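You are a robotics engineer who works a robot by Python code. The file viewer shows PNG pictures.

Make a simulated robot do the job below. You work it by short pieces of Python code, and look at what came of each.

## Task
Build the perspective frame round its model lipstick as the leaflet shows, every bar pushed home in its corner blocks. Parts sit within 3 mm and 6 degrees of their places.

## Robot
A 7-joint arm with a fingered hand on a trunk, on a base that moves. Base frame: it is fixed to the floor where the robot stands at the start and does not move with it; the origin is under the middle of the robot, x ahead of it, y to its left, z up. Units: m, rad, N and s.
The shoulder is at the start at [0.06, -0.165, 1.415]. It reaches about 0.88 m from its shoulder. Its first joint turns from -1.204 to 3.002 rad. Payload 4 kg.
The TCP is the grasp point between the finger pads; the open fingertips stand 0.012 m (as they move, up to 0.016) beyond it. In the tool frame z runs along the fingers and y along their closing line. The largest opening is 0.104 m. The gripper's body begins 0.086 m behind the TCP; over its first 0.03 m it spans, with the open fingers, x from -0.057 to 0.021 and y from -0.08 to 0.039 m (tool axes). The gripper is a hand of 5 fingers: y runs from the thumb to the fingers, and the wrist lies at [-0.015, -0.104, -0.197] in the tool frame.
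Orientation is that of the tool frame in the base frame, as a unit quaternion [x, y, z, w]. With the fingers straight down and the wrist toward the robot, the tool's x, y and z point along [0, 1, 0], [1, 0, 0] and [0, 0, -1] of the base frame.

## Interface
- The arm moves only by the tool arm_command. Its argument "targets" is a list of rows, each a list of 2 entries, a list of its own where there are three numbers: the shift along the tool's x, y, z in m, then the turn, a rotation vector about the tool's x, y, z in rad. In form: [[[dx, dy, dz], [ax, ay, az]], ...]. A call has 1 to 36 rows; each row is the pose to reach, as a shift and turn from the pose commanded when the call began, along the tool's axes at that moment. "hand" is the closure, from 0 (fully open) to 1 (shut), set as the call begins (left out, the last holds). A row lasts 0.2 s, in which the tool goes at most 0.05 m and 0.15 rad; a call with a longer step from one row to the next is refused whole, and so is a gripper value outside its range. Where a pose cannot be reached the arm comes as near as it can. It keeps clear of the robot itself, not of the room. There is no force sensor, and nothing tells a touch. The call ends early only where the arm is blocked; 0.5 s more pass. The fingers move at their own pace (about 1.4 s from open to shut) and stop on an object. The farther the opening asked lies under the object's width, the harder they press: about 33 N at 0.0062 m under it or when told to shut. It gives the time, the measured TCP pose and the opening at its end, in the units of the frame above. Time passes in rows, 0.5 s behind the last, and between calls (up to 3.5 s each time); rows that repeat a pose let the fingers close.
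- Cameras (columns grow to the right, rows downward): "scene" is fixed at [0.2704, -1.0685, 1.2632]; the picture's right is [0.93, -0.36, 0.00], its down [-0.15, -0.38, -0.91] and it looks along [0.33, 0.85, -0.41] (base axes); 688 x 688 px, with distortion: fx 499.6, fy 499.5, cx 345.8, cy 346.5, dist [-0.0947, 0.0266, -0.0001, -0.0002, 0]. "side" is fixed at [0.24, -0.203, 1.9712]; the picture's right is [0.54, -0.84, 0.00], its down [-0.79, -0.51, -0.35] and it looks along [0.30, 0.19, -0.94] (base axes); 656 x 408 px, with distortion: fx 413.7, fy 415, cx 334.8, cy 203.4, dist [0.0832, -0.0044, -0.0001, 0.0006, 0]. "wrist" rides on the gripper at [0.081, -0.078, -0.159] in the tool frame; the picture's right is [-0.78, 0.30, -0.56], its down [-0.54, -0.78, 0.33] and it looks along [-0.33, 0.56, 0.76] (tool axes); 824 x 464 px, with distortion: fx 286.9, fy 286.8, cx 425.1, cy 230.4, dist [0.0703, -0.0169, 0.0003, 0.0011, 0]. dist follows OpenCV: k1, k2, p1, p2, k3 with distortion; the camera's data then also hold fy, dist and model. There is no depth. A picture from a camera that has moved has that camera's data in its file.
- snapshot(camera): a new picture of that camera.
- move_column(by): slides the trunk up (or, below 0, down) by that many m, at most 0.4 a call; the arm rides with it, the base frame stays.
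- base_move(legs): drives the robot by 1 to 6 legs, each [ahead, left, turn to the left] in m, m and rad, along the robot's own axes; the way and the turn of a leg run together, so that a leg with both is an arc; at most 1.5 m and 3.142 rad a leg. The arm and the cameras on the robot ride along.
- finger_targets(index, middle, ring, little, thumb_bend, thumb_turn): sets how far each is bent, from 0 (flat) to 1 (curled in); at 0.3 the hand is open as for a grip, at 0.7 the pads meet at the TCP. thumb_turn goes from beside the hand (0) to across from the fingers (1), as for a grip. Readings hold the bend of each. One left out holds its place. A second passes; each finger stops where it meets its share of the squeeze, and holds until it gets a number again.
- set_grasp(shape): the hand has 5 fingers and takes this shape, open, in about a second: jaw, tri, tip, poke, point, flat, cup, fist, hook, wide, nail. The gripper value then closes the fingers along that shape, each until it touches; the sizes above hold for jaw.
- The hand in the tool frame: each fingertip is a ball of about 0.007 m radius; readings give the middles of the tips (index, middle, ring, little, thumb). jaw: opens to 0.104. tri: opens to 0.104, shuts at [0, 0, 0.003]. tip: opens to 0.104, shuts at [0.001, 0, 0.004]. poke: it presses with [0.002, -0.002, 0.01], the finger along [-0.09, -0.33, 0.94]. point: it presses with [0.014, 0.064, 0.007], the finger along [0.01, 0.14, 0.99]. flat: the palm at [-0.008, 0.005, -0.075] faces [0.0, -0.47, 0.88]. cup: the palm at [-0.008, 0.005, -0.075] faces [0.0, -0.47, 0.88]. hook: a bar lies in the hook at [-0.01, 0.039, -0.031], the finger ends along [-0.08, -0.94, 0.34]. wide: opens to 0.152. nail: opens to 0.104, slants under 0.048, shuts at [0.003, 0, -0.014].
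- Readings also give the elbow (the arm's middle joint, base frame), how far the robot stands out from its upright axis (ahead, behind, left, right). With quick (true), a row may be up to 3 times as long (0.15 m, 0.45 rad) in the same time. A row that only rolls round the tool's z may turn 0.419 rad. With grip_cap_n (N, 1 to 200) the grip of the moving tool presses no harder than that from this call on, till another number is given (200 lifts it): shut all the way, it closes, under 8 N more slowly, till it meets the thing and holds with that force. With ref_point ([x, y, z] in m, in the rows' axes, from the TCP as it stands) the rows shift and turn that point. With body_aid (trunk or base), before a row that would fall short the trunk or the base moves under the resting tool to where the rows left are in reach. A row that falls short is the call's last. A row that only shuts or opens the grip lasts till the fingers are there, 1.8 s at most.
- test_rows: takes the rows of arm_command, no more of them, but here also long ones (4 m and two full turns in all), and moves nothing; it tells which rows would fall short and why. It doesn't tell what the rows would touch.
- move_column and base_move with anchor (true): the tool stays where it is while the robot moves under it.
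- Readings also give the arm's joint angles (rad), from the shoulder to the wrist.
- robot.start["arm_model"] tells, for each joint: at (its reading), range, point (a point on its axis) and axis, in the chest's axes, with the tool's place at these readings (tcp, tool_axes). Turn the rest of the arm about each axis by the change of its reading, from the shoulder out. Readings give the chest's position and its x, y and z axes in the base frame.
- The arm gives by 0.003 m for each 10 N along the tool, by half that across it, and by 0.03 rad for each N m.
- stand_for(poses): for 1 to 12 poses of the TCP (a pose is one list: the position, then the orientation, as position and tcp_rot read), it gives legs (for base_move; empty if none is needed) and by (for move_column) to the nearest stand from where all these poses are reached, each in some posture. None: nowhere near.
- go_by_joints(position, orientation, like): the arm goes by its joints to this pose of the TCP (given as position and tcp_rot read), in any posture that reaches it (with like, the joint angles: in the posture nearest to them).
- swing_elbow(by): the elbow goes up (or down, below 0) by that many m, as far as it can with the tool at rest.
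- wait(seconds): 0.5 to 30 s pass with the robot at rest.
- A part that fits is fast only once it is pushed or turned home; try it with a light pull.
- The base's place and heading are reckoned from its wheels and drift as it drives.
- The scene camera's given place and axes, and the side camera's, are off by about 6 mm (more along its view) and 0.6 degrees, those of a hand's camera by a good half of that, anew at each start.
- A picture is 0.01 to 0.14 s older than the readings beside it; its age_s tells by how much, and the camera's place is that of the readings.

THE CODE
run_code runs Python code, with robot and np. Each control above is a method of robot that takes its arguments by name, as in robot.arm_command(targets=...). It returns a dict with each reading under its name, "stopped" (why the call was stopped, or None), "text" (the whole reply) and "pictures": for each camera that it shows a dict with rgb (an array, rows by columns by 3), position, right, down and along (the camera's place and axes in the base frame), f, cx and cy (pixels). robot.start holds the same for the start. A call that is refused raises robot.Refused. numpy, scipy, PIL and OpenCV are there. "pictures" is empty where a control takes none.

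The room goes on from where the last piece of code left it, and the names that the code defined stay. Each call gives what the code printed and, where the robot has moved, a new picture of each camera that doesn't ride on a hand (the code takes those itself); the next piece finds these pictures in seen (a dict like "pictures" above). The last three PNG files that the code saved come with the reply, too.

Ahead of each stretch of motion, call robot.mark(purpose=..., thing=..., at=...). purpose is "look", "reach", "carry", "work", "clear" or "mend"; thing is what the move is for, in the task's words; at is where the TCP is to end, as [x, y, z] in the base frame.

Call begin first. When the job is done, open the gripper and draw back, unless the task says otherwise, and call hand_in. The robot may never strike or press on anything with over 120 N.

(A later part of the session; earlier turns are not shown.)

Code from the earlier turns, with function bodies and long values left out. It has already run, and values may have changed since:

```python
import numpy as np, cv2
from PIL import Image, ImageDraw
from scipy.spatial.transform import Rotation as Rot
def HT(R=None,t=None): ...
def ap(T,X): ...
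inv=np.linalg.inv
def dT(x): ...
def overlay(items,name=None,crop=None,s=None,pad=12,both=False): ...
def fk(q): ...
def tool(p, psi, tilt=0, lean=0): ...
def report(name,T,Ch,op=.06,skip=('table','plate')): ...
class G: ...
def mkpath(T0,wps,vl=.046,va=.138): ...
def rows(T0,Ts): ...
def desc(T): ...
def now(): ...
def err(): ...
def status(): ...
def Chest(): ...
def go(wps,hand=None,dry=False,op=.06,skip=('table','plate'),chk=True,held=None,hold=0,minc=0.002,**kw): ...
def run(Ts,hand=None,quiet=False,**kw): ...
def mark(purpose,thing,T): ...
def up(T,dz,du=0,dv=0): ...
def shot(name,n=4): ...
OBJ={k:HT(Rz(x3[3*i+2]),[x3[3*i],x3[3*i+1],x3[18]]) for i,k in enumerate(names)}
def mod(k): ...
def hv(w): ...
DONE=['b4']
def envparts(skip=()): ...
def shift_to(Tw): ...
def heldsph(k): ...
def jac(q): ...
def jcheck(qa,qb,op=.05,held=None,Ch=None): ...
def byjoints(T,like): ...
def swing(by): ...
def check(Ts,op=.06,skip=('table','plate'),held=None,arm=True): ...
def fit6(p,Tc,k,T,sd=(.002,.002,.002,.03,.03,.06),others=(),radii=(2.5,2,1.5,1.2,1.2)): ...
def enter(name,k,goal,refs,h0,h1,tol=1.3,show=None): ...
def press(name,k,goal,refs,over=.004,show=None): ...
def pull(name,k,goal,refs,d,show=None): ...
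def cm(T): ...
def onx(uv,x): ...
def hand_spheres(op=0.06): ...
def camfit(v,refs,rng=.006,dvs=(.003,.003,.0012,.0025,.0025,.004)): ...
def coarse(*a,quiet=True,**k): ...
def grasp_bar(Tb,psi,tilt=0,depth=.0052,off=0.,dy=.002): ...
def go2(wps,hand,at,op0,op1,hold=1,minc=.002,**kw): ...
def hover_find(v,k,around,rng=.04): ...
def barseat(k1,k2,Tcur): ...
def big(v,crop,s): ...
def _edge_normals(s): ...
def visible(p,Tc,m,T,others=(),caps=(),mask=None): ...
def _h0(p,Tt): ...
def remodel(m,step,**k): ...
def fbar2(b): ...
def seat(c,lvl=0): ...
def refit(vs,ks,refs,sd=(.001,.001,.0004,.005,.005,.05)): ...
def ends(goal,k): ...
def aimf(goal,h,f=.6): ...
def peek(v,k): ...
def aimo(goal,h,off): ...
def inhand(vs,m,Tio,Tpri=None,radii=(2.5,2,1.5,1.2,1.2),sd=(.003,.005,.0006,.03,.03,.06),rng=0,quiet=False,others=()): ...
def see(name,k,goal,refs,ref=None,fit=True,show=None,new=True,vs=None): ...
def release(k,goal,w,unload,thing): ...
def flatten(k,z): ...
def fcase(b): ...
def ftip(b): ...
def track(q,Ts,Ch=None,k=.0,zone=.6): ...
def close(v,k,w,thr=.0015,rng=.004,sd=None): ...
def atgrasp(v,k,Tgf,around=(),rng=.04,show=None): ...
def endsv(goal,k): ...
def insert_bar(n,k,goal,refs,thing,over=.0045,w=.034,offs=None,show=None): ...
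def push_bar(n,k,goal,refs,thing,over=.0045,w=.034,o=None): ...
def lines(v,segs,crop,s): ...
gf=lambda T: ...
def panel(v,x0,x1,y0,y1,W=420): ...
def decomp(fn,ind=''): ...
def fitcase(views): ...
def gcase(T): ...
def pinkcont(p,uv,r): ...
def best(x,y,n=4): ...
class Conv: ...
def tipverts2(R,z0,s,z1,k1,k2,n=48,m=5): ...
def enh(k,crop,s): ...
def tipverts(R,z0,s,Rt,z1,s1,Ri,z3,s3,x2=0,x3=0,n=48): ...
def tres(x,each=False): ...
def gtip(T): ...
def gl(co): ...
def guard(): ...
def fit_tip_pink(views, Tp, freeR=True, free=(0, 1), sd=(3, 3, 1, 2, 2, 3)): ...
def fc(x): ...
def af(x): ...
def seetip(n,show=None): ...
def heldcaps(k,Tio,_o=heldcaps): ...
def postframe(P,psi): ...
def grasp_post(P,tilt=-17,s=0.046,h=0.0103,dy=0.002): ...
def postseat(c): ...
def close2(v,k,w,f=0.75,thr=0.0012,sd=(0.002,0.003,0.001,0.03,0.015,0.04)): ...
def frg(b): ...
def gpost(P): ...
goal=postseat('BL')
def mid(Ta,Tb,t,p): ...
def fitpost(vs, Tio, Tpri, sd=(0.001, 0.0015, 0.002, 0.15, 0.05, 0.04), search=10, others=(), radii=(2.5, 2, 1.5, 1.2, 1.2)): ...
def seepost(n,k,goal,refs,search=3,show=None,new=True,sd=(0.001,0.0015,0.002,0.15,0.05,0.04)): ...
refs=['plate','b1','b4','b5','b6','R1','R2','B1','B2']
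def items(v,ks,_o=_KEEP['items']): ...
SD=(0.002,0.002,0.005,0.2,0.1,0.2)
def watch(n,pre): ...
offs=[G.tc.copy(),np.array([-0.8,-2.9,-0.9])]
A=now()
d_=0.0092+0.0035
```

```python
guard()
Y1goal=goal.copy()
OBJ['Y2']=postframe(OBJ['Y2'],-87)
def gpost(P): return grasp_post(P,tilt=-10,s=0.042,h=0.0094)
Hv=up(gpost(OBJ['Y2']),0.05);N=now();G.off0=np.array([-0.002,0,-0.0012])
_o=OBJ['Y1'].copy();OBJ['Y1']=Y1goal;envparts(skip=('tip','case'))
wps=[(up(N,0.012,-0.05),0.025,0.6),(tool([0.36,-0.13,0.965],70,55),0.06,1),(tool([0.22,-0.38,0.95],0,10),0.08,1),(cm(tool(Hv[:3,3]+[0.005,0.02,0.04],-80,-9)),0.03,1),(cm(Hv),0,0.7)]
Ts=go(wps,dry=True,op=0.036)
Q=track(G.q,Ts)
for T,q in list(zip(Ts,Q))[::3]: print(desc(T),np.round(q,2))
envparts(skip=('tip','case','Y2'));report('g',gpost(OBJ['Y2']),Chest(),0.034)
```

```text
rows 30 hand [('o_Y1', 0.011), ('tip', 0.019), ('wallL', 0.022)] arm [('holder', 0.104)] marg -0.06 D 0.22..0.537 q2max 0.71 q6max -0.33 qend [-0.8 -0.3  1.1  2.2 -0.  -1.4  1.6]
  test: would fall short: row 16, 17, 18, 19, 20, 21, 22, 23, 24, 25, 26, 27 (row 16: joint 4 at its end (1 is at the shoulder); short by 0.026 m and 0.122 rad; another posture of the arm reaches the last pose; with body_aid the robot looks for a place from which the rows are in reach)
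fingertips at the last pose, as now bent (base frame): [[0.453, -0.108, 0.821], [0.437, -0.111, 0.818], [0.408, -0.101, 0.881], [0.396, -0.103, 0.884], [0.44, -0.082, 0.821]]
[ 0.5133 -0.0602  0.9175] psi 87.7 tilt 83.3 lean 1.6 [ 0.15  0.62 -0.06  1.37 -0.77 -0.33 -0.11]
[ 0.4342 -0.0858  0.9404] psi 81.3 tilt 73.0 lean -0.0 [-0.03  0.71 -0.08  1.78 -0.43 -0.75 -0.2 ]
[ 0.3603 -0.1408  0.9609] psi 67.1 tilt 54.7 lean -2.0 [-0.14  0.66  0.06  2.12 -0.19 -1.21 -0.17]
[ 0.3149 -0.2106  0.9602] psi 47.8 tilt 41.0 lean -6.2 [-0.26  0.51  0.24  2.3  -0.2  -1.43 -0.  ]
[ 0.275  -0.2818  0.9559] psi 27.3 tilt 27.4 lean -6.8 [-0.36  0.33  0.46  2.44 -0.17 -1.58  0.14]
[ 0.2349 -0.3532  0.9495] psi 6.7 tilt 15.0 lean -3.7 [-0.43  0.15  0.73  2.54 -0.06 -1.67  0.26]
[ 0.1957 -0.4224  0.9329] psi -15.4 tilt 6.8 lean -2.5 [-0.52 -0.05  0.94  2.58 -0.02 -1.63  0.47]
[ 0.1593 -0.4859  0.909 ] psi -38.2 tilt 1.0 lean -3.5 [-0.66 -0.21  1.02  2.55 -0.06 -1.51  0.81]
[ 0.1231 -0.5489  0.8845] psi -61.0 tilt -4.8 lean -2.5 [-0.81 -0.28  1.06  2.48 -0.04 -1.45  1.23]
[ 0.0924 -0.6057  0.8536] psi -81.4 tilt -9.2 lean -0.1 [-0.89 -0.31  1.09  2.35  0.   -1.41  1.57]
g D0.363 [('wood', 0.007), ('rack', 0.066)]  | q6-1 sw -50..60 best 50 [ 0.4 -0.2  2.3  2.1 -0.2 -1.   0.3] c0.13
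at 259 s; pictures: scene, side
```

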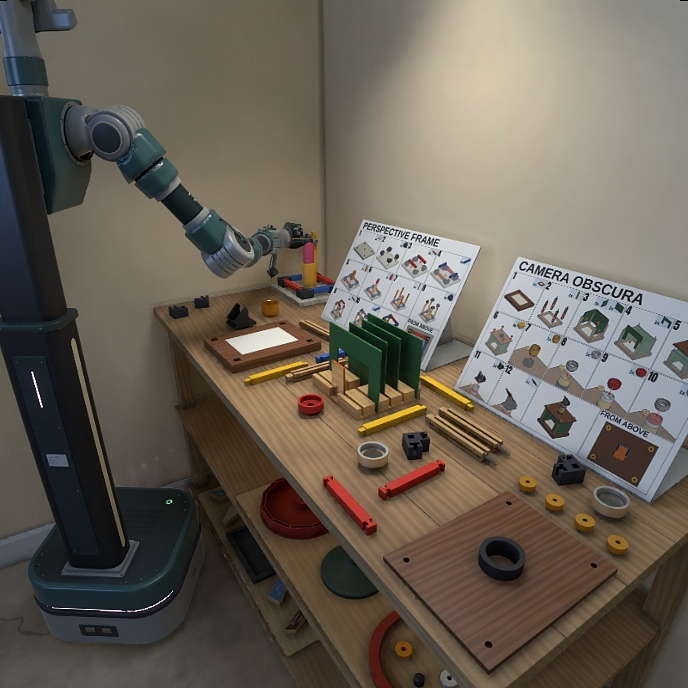

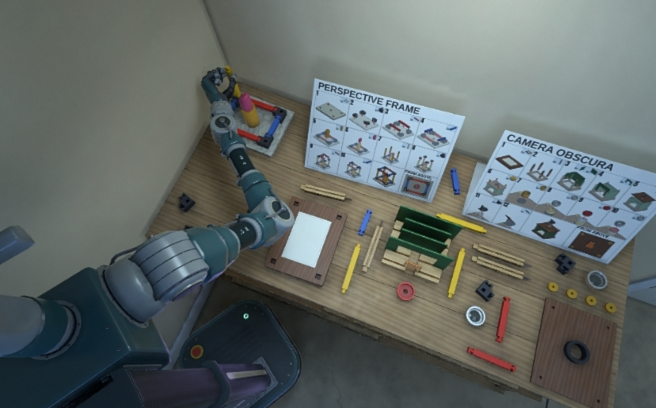

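```python
envparts(skip=('tip','case'))
wps=[(up(N,0.010,-0.05),0.025,0.6),(tool([0.37,-0.14,0.94],70,52),0.06,1),(tool([0.28,-0.39,0.875],5,5),0.10,1),(cm(tool(Hv[:3,3]+[0.012,0.015,0.018],-78,-9)),0.015,1),(cm(Hv),0,0.7)]
Ts=go(wps,dry=True,op=0.036)
Q=track(G.q,Ts)
for T,q in list(zip(Ts,Q))[::4]: print(desc(T),np.round(q,2))
```

```text
rows 30 hand [('o_Y1', 0.011), ('tip', 0.019), ('tip2', 0.021)] arm [('holder', 0.103)] marg 0.10 D 0.29..0.537 q2max 0.72 q6max -0.33 qend [-0.9 -0.3  1.1  2.2 -0.  -1.4  1.7]
  test: every row is in reach
fingertips at the last pose, as now bent (base frame): [[0.453, -0.108, 0.821], [0.437, -0.111, 0.818], [0.408, -0.101, 0.881], [0.396, -0.103, 0.884], [0.44, -0.082, 0.821]]
[ 0.5129 -0.0602  0.9171] psi 87.7 tilt 83.3 lean 1.6 [ 0.14  0.62 -0.06  1.37 -0.77 -0.33 -0.1 ]
[ 0.4147 -0.1067  0.9334] psi 77.5 tilt 65.1 lean -0.5 [-0.08  0.72 -0.04  1.87 -0.29 -0.87 -0.19]
[ 0.3501 -0.1952  0.9257] psi 56.1 tilt 42.2 lean -4.7 [-0.29  0.6   0.23  2.15 -0.1  -1.21 -0.02]
[ 0.3143 -0.2947  0.8998] psi 29.5 tilt 22.6 lean -6.5 [-0.46  0.38  0.54  2.24  0.01 -1.3   0.2 ]
[ 0.2686 -0.3927  0.8767] psi 1.4 tilt 7.0 lean -3.2 [-0.56  0.13  0.83  2.29  0.12 -1.33  0.4 ]
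[ 0.2056 -0.4796  0.8614] psi -29.3 tilt -0.7 lean -2.6 [-0.64 -0.12  0.99  2.35  0.03 -1.31  0.74]
[ 0.1383 -0.5605  0.8491] psi -60.3 tilt -6.3 lean -1.8 [-0.8  -0.26  1.05  2.35 -0.03 -1.32  1.24]
[ 0.0902 -0.6188  0.8277] psi -85.4 tilt -9.8 lean -0.0 [-0.87 -0.3   1.07  2.26 -0.03 -1.37  1.64]
at 259 s; pictures: scene, side
```

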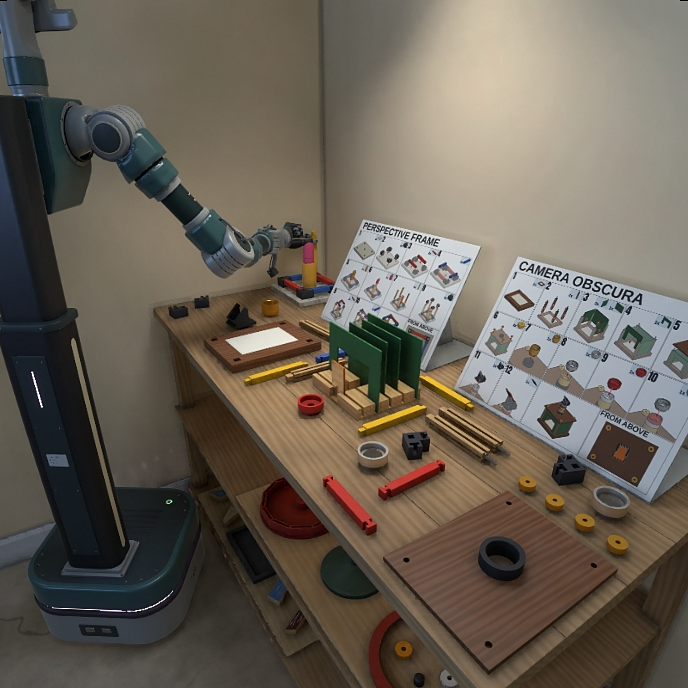

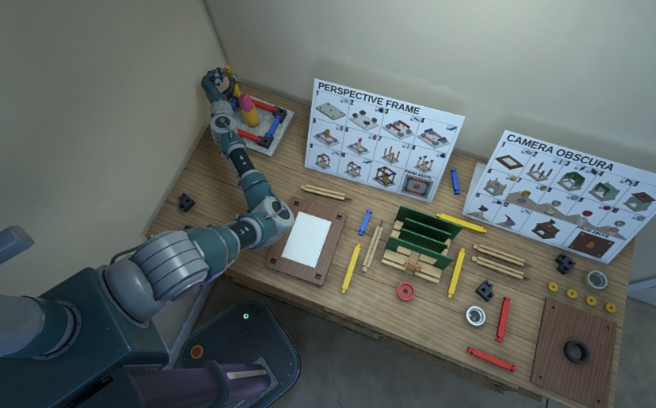

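```python
mark('clear','yellow post',up(N,0.01,-0.05))
run([now()],hand=hv(0.034));print(G.r['shape'],np.array(G.r['fingertips'])*1000)
DONE.append('Y1')
p=shot('e8');st=camfit('e8',refs)
Tn,it=fit6(p,st[0]['Tc'],'Y1',Y1goal@HT(None,[0,0,0]),sd=(.002,.002,.001,.02,.02,.04),others=[(mod(j),OBJ[j]) for j in DONE if j!='Y1'])
overlay(it,'a.png',s=3,both=True)
```

```text
t260.1 [ 0.527  -0.0614  0.9133] psi 87.7 tilt 83.2 lean 1.7 | err mm [-0.2 -1.1 -0.9] deg [-0.12  0.04  0.05] | w 0.0335 q [ 0.17  0.62 -0.04  1.31 -0.79 -0.29 -0.09] elb [ 0.11 -0.4   0.99] zc 1.265 
tri [[  8.6  24.4   3.8]
 [ -8.6  24.    4.6]
 [-24.9  -6.3 -56.1]
 [-37.1  -8.7 -61.2]
 [ -0.3 -25.2   2.7]]
  (weak fit 654 490 358 )
  fit6 Y1 [ 0.15 -0.19  0.46] [ 0.01 -0.32 -1.03] sd [0.51 0.23 0.24] 264 252
at 260 s; pictures: scene, side, a.png
```

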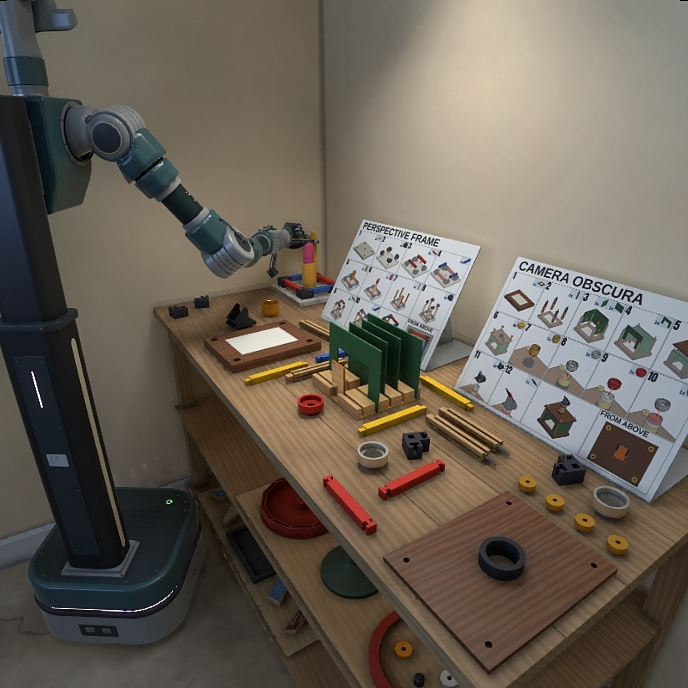

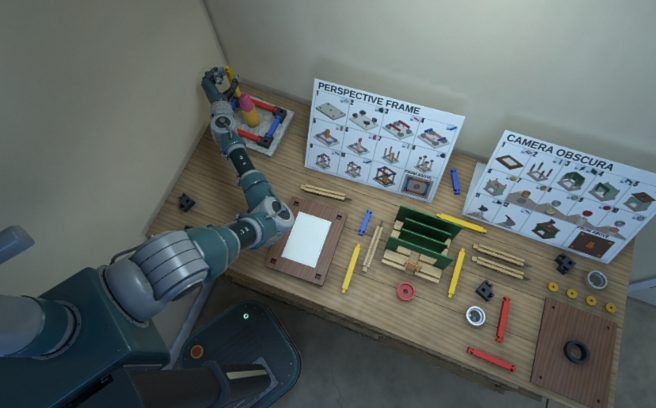

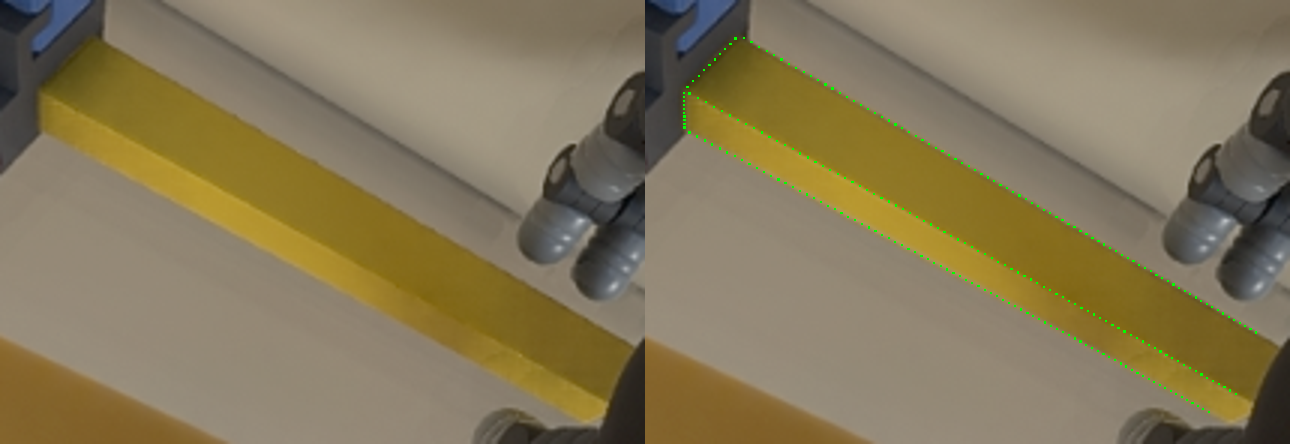

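```python
mark('reach','yellow post',Hv)
go(wps,op=0.036,hold=1)
it=hover_find('h14','Y2',[],rng=0.01)
Image.fromarray(G.pics['h14']['rgb']).resize((1648,928),Image.BICUBIC).save('c.png')
```

```text
rows 31 hand [('o_Y1', 0.011), ('tip', 0.019), ('tip2', 0.021)] arm [('holder', 0.103)] marg 0.10 D 0.29..0.537 q2max 0.72 q6max -0.33 qend [-0.9 -0.3  1.1  2.2 -0.  -1.4  1.7]
t267.1 [ 0.088  -0.6222  0.8217] psi -87.3 tilt -9.7 lean 0.1 | err mm [ 0.2 -0.4 -2.4] deg [0.13 0.26 0.01] | w 0.0333 q [-1.15 -0.08  0.81  2.24  0.04 -1.39  2.05] elb [-0.26 -0.6   1.12] zc 1.265 
   coarse [-0.0004  0.0003  0.4   ] score 0.84
   Y2 moved [0.01 0.   0.  ] [ 0.    0.   -0.01] inl 276 286 tool-cmd [-1.4  1.  -3. ]
at 267 s; pictures: scene, side, c.png
```

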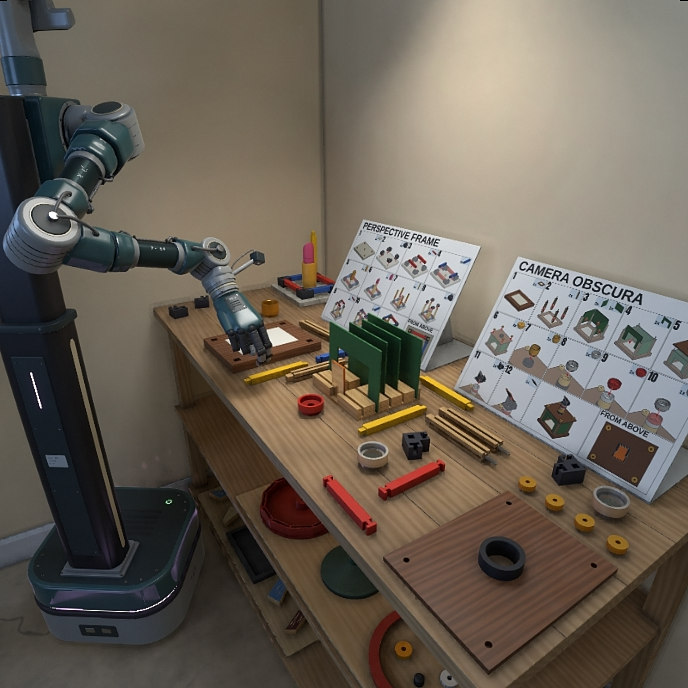

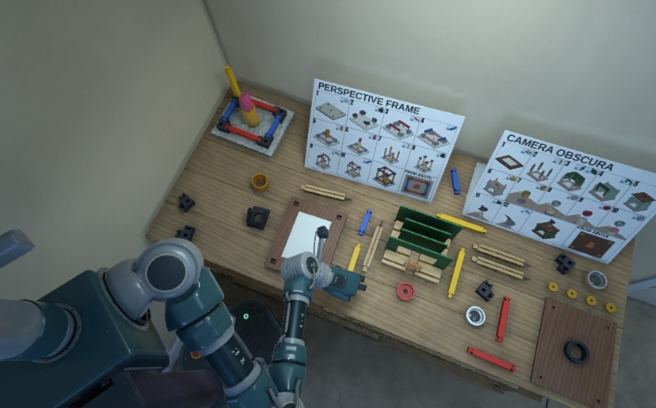

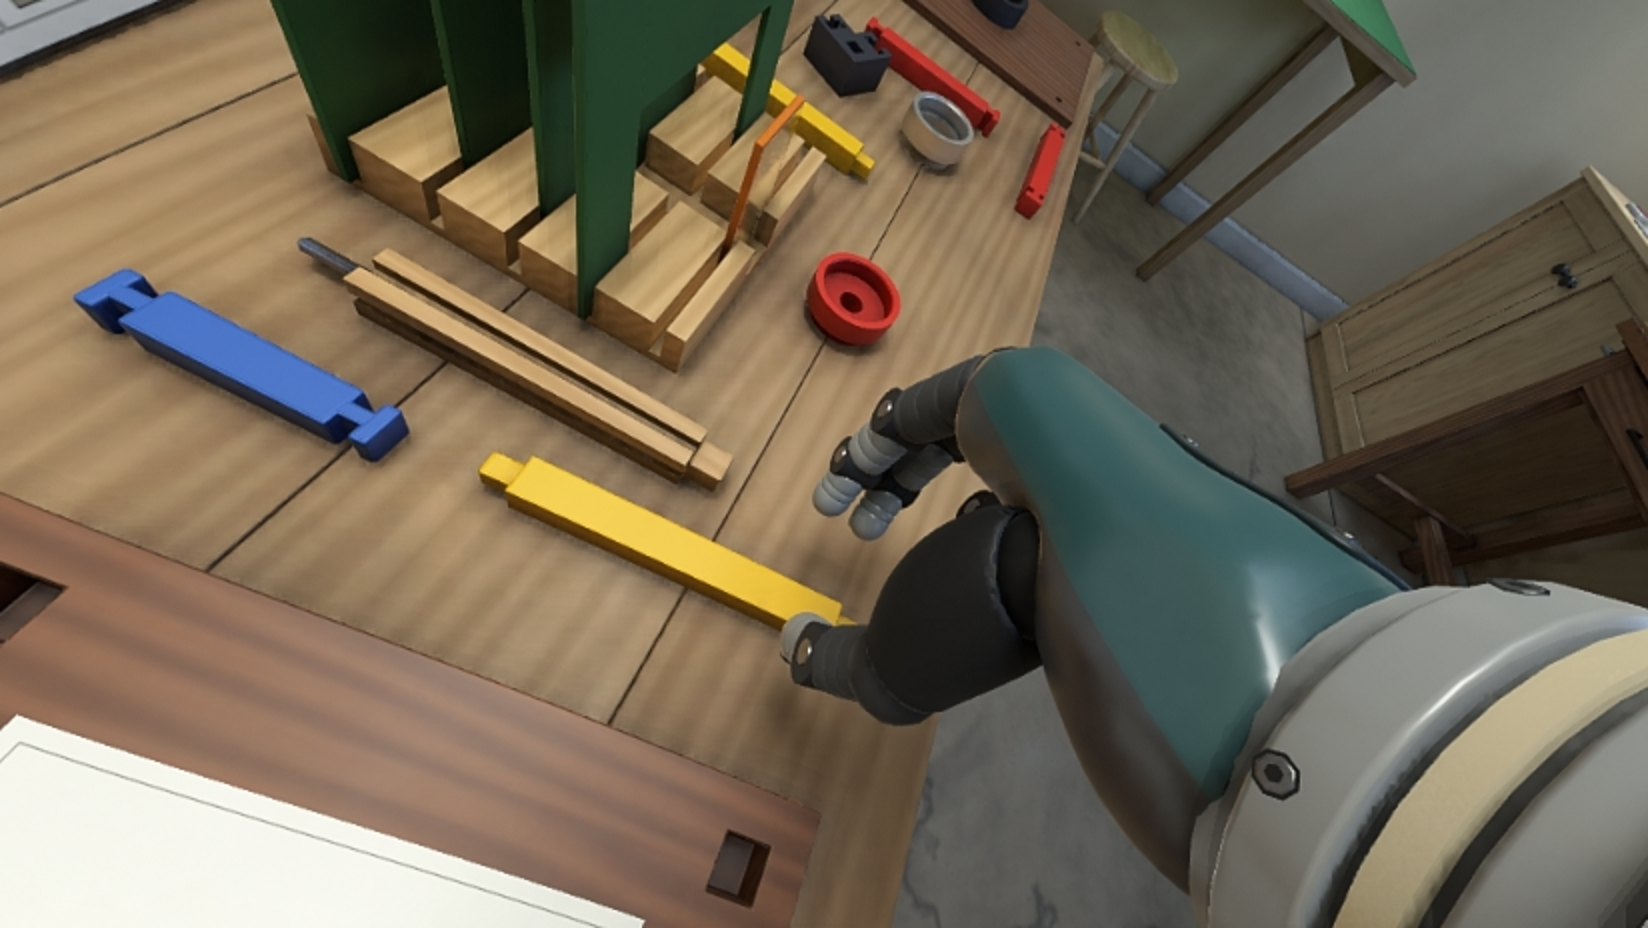

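```python
envparts(skip=('tip','case','Y2'))
G.Tg=gpost(OBJ['Y2']);G.off0=np.array([-0.0014,0.0008,-0.002])
mark('reach','yellow post',G.Tg)
go([(cm(G.Tg),0,0.45)],op=0.034,hold=1)
ok=atgrasp('g14','Y2',gpost,around=['B3','Y2'],rng=0.01,show='b.png');print(ok)
print('tips z above table',np.round((ap(G.Tt,np.array(G.r['fingertips']))[:,2]-G.zt)*1000,1))
```

```text
rows 5 hand [('wood', 0.009), ('rack', 0.064), ('redring', 0.094)] arm [('wood', 0.129)] marg 0.01 D 0.33..0.362 q2max -0.08 q6max -1.30 qend [-1.1 -0.1  0.7  2.1 -0.  -1.3  2.1]
t268.3 [ 0.0864 -0.6222  0.7741] psi -87.3 tilt -9.7 lean 0.1 | err mm [-0.9  0.4 -0.8] deg [0.13 0.26 0.02] | w 0.0333 q [-1.13 -0.02  0.7   2.1  -0.02 -1.31  2.16] elb [-0.25 -0.61  1.1 ] zc 1.265 
  moved [-1.16 -0.09 -0.  ] [ 0.    0.   -0.21] 284/292 tool-cmd [-2.96  1.87 -0.91] to go (tool) [0.1 1.  1.1] [-0.1  0.   0.4]
True
tips z above table [11.9  8.1 65.1 68.6 11.4]
at 268 s; pictures: scene, side, b.png
```

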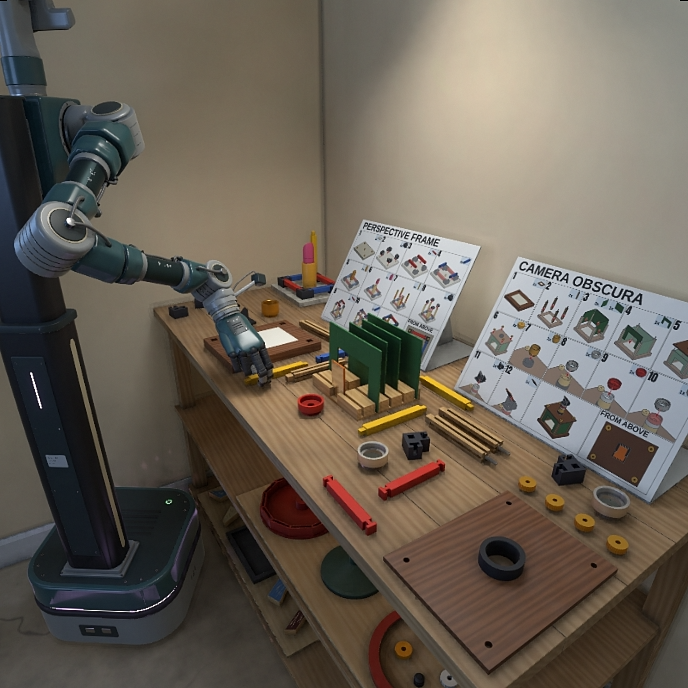

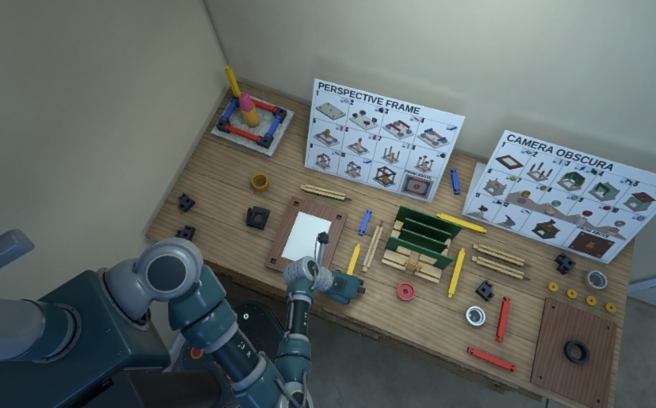

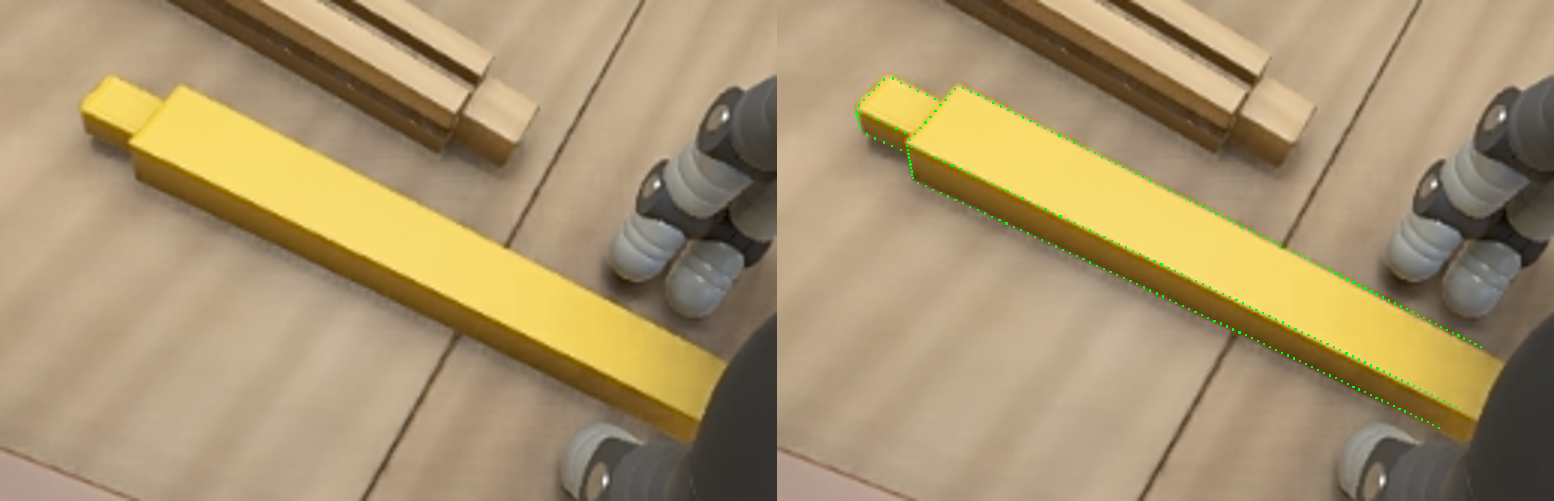

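```python
it=close2('g14c','Y2',0.0062,f=0.8);overlay(it,'a.png',s=3,pad=25,both=True)
print(np.array(G.r['fingertips'])*1000)
G.Tio,_=fitpost('g14c',G.Tio,G.Tpri,search=10);print(np.round(G.px[:3]*1000,1),np.round(np.degrees(G.px[3:]),1),G.ih['inl'],G.ih['N'])
print(np.round(ap(inv(G.Tio),np.array(G.r['fingertips']))*1000,1))
def nominal():
    g=HT(None,[0,0,ap(inv(G.Tpri),[0,0,0.0035])[2]]);x=G.px.copy();x[3]=0;x[5]*=0.5
    T=G.Tpri@g@dT(x)@inv(g)
    # square to the hand about the closing line's normal, centred as the fingers hold it
    z=T[:3,2];a=np.arcsin(z[1]);return T@g@HT(Rot.from_rotvec([a,0,0]).as_matrix())@inv(g)
Tn=nominal();print(np.round(Tn,3))
goal=postseat('BR');G.off0=np.array([-0.0012,-0.0022,-0.0012])
Tp=up(goal,0.021)@inv(Tn);N=now();print(desc(Tp))
wps=[(up(N,0.05),0.03,0.7),(tool([0.29,-0.41,0.875],3,3),0.10,1),(tool([0.36,-0.27,0.955],70,58),0.05,1),(cm(up(Tp,0.02,-0.06)),0.03,1),(cm(up(Tp,0.01,-0.004)),0.008,0.7),(cm(Tp),0,0.25)]
G.Tio=Tn
Ts=go(wps,dry=True,op=0.016,held=heldsph('Y2'))
for T,q in list(zip(Ts,track(G.q,Ts)))[::3]: print(desc(T),np.round(ap(T@G.Tio,[0,0,-0.076]),3),np.round(q,2))
```

```text
inhand ['g14c'] d mm [-1.   3.6 -0.6] deg [3.7 0.2 3.8] sd [0.29 0.29 0.6 ] [0.25 0.43 0.23] 263 256 0.068
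t269.9 [ 0.088  -0.6238  0.7732] psi -87.7 tilt -9.9 lean 0.2 | err mm [ 0.4 -0.4 -0.8] deg [ 0.18  0.17 -0.06] | w 0.0124 q [-1.13 -0.02  0.7   2.1  -0.02 -1.31  2.16] elb [-0.24 -0.61  1.1 ] zc 1.265 
[[  8.   14.1   4. ]
 [-11.9  12.8   2.5]
 [-25.   -6.8 -59.4]
 [-36.6  -8.2 -66.6]
 [ -0.5 -11.2   2.4]]
[-0.8  3.1  0.9] [ 3.1  0.1 -4.4] 256 266
[[ -3.1  12.1  32.5]
 [ -1.1  12.   52.4]
 [-58.2 -10.7  77.2]
 [-63.2 -11.8  89.9]
 [ -1.3 -12.7  42.5]]
[[-0.172 -0.007 -0.985  0.04 ]
 [-0.038  0.999 -0.     0.001]
 [ 0.984  0.038 -0.173  0.012]
 [ 0.     0.     0.     1.   ]]
[ 0.5226 -0.2242  0.9303] psi 89.9 tilt 80.1 lean 0.0
  rows 31 hand [('o_b6', 0.01), ('o_b6y', 0.01), ('o_R1', 0.016)] arm [('leaf1', 0.096)] marg 0.02 D 0.30..0.505 q2max 1.40 q6max -0.54 qend [-0.4  1.3 -0.2  1.5 -1.1 -0.5  1. ]
  test: every row is in reach
fingertips at the last pose, as now bent (base frame): [[0.776, 0.406, 0.923], [0.779, 0.406, 0.943], [0.725, 0.372, 0.966], [0.721, 0.371, 0.978], [0.781, 0.382, 0.931]]
[ 0.0875 -0.6234  0.7884] psi -87.7 tilt -10.0 lean -0.0 [ 0.205 -0.62   0.784] [-1.13 -0.05  0.74  2.14 -0.01 -1.33  2.12]
[ 0.1234 -0.5856  0.833 ] psi -71.6 tilt -8.0 lean -1.6 [ 0.236 -0.55   0.824] [-1.13 -0.02  0.78  2.29 -0.01 -1.36  1.87]
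[ 0.1753 -0.5309  0.8461] psi -48.4 tilt -4.5 lean -2.7 [ 0.264 -0.455  0.83 ] [-1.13  0.16  0.73  2.32  0.01 -1.31  1.65]
[ 0.2271 -0.4762  0.8592] psi -25.1 tilt -0.8 lean -2.4 [ 0.278 -0.373  0.836] [-1.13  0.39  0.72  2.3   0.13 -1.22  1.42]
[ 0.2721 -0.4234  0.8757] psi -2.4 tilt 5.7 lean -4.0 [ 0.281 -0.311  0.84 ] [-1.13  0.62  0.71  2.26  0.2  -1.15  1.2 ]
[ 0.3047 -0.3763  0.8959] psi 18.9 tilt 17.2 lean -7.2 [ 0.28  -0.276  0.839] [-1.13  0.83  0.66  2.26  0.13 -1.12  1.03]
[ 0.3273 -0.3353  0.9177] psi 38.8 tilt 32.5 lean -8.4 [ 0.285 -0.262  0.836] [-1.13  1.    0.59  2.27 -0.03 -1.12  0.89]
[ 0.3478 -0.2965  0.9394] psi 57.9 tilt 48.3 lean -5.3 [ 0.304 -0.257  0.837] [-1.13  1.13  0.53  2.25 -0.19 -1.08  0.71]
[ 0.3904 -0.2569  0.9533] psi 75.4 tilt 64.2 lean -1.1 [ 0.364 -0.246  0.839] [-1.11  1.25  0.46  2.13 -0.43 -0.92  0.64]
[ 0.4747 -0.2232  0.9492] psi 89.4 tilt 79.5 lean -0.1 [ 0.478 -0.222  0.831] [-0.72  1.4  -0.01  1.75 -0.95 -0.76  0.99]
[ 0.5238 -0.222   0.9315] psi 89.9 tilt 80.1 lean 0.0 [ 0.528 -0.221  0.814] [-0.39  1.26 -0.17  1.53 -1.13 -0.54  1.05]
at 270 s; pictures: scene, side, a.png
```

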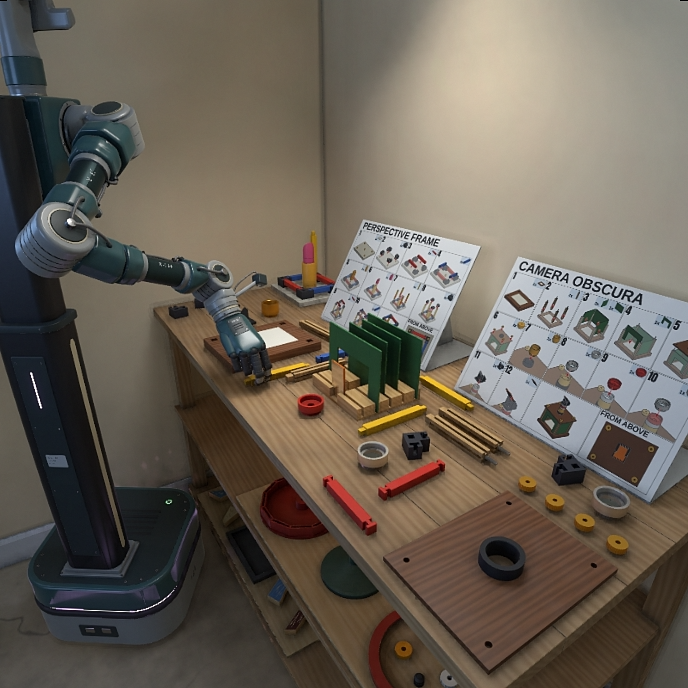

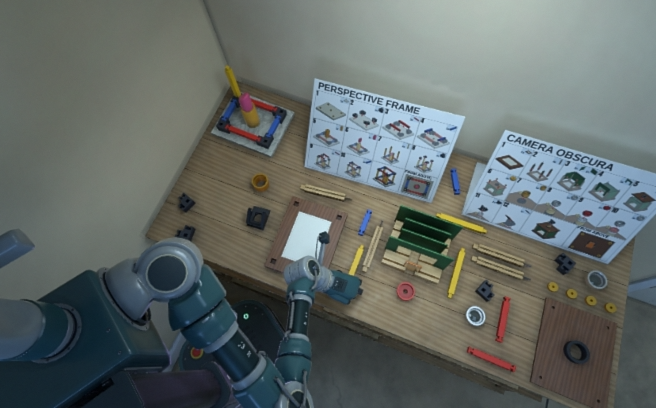

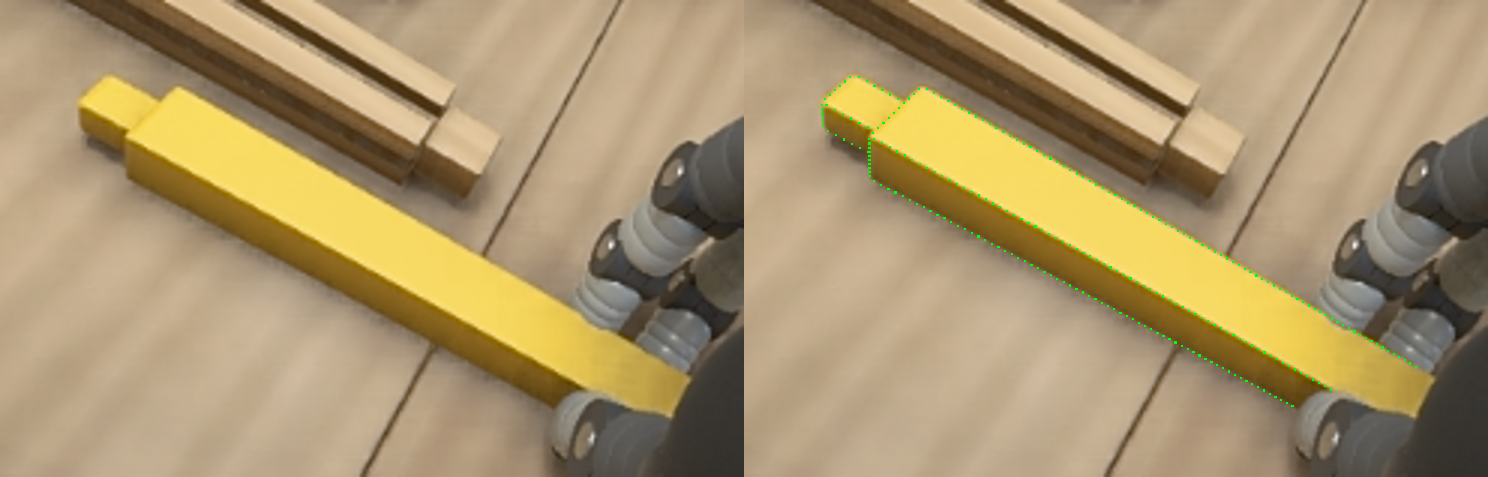

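```python
Q=track(G.q,Ts,zone=0.02);Ch=Chest()
for T,q in list(zip(Ts,Q))[::3]: print(np.round(q,2),np.round(ap(Ch,fk(q)[1][3]),2))
```

```text
[-1.15 -0.03  0.72  2.14 -0.   -1.33  2.15] [-0.24 -0.61  1.11]
[-1.15  0.01  0.76  2.29 -0.   -1.36  1.91] [-0.23 -0.62  1.11]
[-1.15  0.19  0.71  2.32  0.02 -1.31  1.69] [-0.18 -0.64  1.12]
[-1.15  0.41  0.71  2.3   0.13 -1.21  1.46] [-0.11 -0.66  1.13]
[-1.15  0.64  0.71  2.26  0.19 -1.14  1.24] [-0.03 -0.67  1.14]
[-1.15  0.85  0.66  2.26  0.12 -1.12  1.07] [ 0.04 -0.65  1.16]
[-1.15  1.02  0.59  2.27 -0.03 -1.12  0.92] [ 0.08 -0.63  1.18]
[-1.15  1.15  0.54  2.25 -0.19 -1.08  0.74] [ 0.12 -0.61  1.19]
[-1.14  1.27  0.47  2.13 -0.44 -0.93  0.66] [ 0.15 -0.59  1.21]
[-0.7   1.45 -0.08  1.75 -0.94 -0.81  1.04] [ 0.19 -0.54  1.22]
[-0.38  1.27 -0.2   1.53 -1.13 -0.56  1.06] [ 0.18 -0.54  1.16]
at 270 s; pictures: none, as the robot has not moved
```

```python
tr=robot.test_rows(targets=rows(now(),Ts));print({k:(v if k!='pictures' else '') for k,v in tr.items()})
def tryp(w):
    Ts=mkpath(now(),w);Q=track(G.q,Ts,zone=0.3);print(len(Ts),'q2max',Q[:,1].max().round(2),np.round(Q[-1],2),np.round(ap(Ch,fk(Q[-1])[1][3]),2))
tail=[(cm(up(Tp,0.02,-0.06)),0.03,1),(cm(up(Tp,0.01,-0.004)),0.008,0.7),(cm(Tp),0,0.25)]
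for m1,m2 in (([0.29,-0.41,0.875],[0.36,-0.27,0.955]),([0.27,-0.25,0.875],[0.34,-0.2,0.955]),([0.2,-0.5,0.85],[0.3,-0.3,0.95])):
  for ps in (-40,3,40):
    print(m1,ps,end=' ');tryp([(up(N,0.05),0.03,0.7),(tool(m1,ps,0),0.10,1),(tool(m2,70,58),0.05,1)]+tail)
```

```text
{'stopped': None, 'text': 'every row is in reach\nfingertips at the last pose, as now bent (base frame): [[0.776, 0.406, 0.923], [0.779, 0.406, 0.943], [0.725, 0.372, 0.966], [0.721, 0.371, 0.978], [0.781, 0.382, 0.931]]', 'every row is in reach': '', 'fingertips at the last pose, as now bent (base frame)': [[0.776, 0.406, 0.923], [0.779, 0.406, 0.943], [0.725, 0.372, 0.966], [0.721, 0.371, 0.978], [0.781, 0.382, 0.931]], 'pictures': ''}
[0.29, -0.41, 0.875] -40 31 q2max 1.32 [-0.41  1.22 -0.12  1.53 -1.14 -0.51  1.02] [ 0.17 -0.55  1.15]
[0.29, -0.41, 0.875] 3 31 q2max 1.41 [-0.39  1.26 -0.17  1.53 -1.13 -0.55  1.05] [ 0.18 -0.54  1.16]
[0.29, -0.41, 0.875] 40 33 q2max 0.86 [-0.33  0.79  0.31  1.53 -0.67 -0.11  0.05] [ 0.09 -0.53  1.04]
[0.27, -0.25, 0.875] -40 33 q2max 1.6 [-0.37  1.29 -0.23  1.53 -1.12 -0.58  1.08] [ 0.18 -0.54  1.16]
[0.27, -0.25, 0.875] 3 31 q2max 1.6 [-0.36  1.3  -0.24  1.53 -1.12 -0.58  1.08] [ 0.18 -0.54  1.17]
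[0.27, -0.25, 0.875] 40 33 q2max 1.94 [-1.18  1.9   0.01  1.57 -0.84 -1.08  1.5 ] [ 0.25 -0.43  1.29]
[0.2, -0.5, 0.85] -40 31 q2max 1.16 [-0.42  1.1   0.03  1.53 -1.16 -0.39  0.9 ] [ 0.15 -0.55  1.11]
[0.2, -0.5, 0.85] 3 32 q2max 0.84 [-0.33  0.81  0.3   1.53 -0.76 -0.12  0.16] [ 0.09 -0.53  1.04]
[0.2, -0.5, 0.85] 40 33 q2max 0.74 [-0.3   0.73  0.36  1.53 -0.01 -0.08 -0.67] [ 0.08 -0.52  1.02]
at 270 s; pictures: scene, side
```

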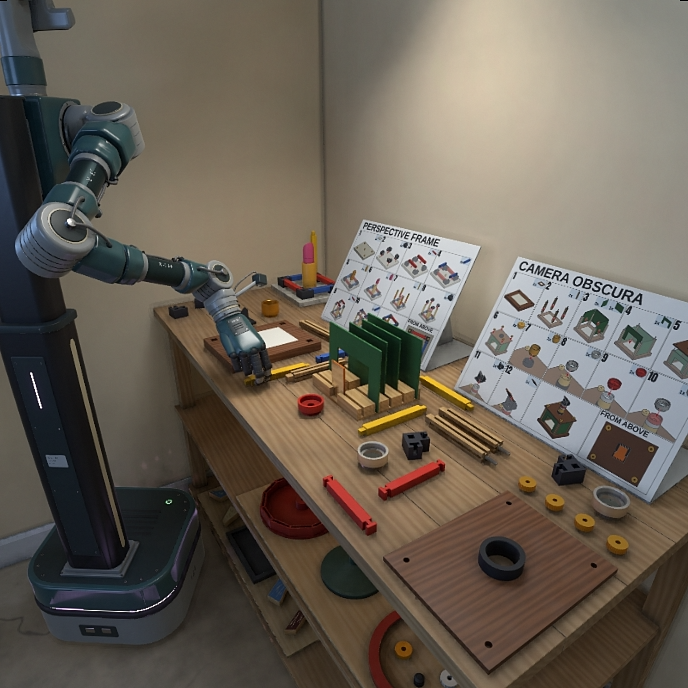

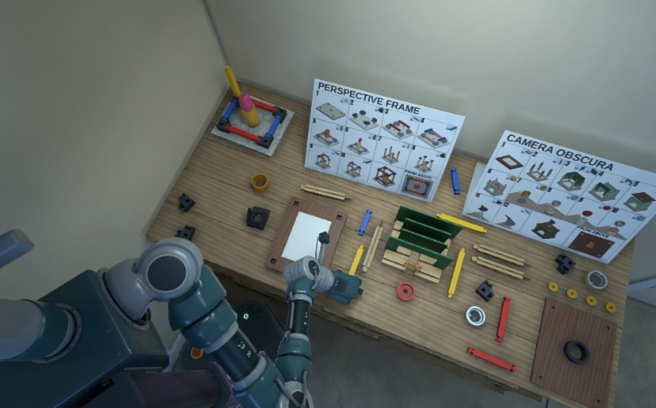

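```python
wps=[(up(N,0.05),0.03,0.7),(tool([0.22,-0.50,0.855],-35,-1),0.10,1),(tool([0.32,-0.29,0.955],70,58),0.05,1)]+tail
mark('carry','yellow post',goal@inv(G.Tio))
go(wps,op=0.016,held=heldsph('Y2'),hold=2)
refs=['plate','b1','b4','b5','b6','R1','R2','B1','B2','Y1']
st=seepost('f1','Y2',goal,refs,search=12,show='a.png',sd=SD);print(np.array(G.r['fingertips'])*1000)
Image.fromarray(G.pics['f1']['rgb']).resize((1648,928),Image.BICUBIC).save('c.png')
```

```text
rows 33 hand [('o_b6', 0.01), ('o_b6y', 0.01), ('o_R1', 0.016)] arm [('leaf1', 0.096)] marg 0.02 D 0.28..0.505 q2max 1.21 q6max -0.44 qend [-0.4  1.2 -0.   1.5 -1.2 -0.4  1. ]
t277.7 [ 0.5249 -0.2238  0.9304] psi 90.1 tilt 79.8 lean -0.1 | err mm [ 1.1 -1.8 -1.1] deg [0.13 0.26 0.17] | w 0.0105 q [-0.35  0.83  0.29  1.53 -0.85 -0.12  0.28] elb [ 0.1  -0.54  1.05] zc 1.264 
  f1 foot-goal [ 8.05 -7.63 18.24] [-3.5  -2.42 -1.76] | tool-cmd [ 0.5  -2.66 -2.74] | in hand [ 0.7  3.3 -0.6] [-3.5 -2.4 -4. ] sd [0.28 0.6  0.27] 244/260 cam 536/762
[[  9.2  11.2   3.1]
 [ -6.2  11.9   3.9]
 [-24.7  -5.3 -65. ]
 [-37.2  -6.  -70.6]
 [ -0.5 -11.2   2.4]]
at 278 s; pictures: scene, side, a.png, c.png
```

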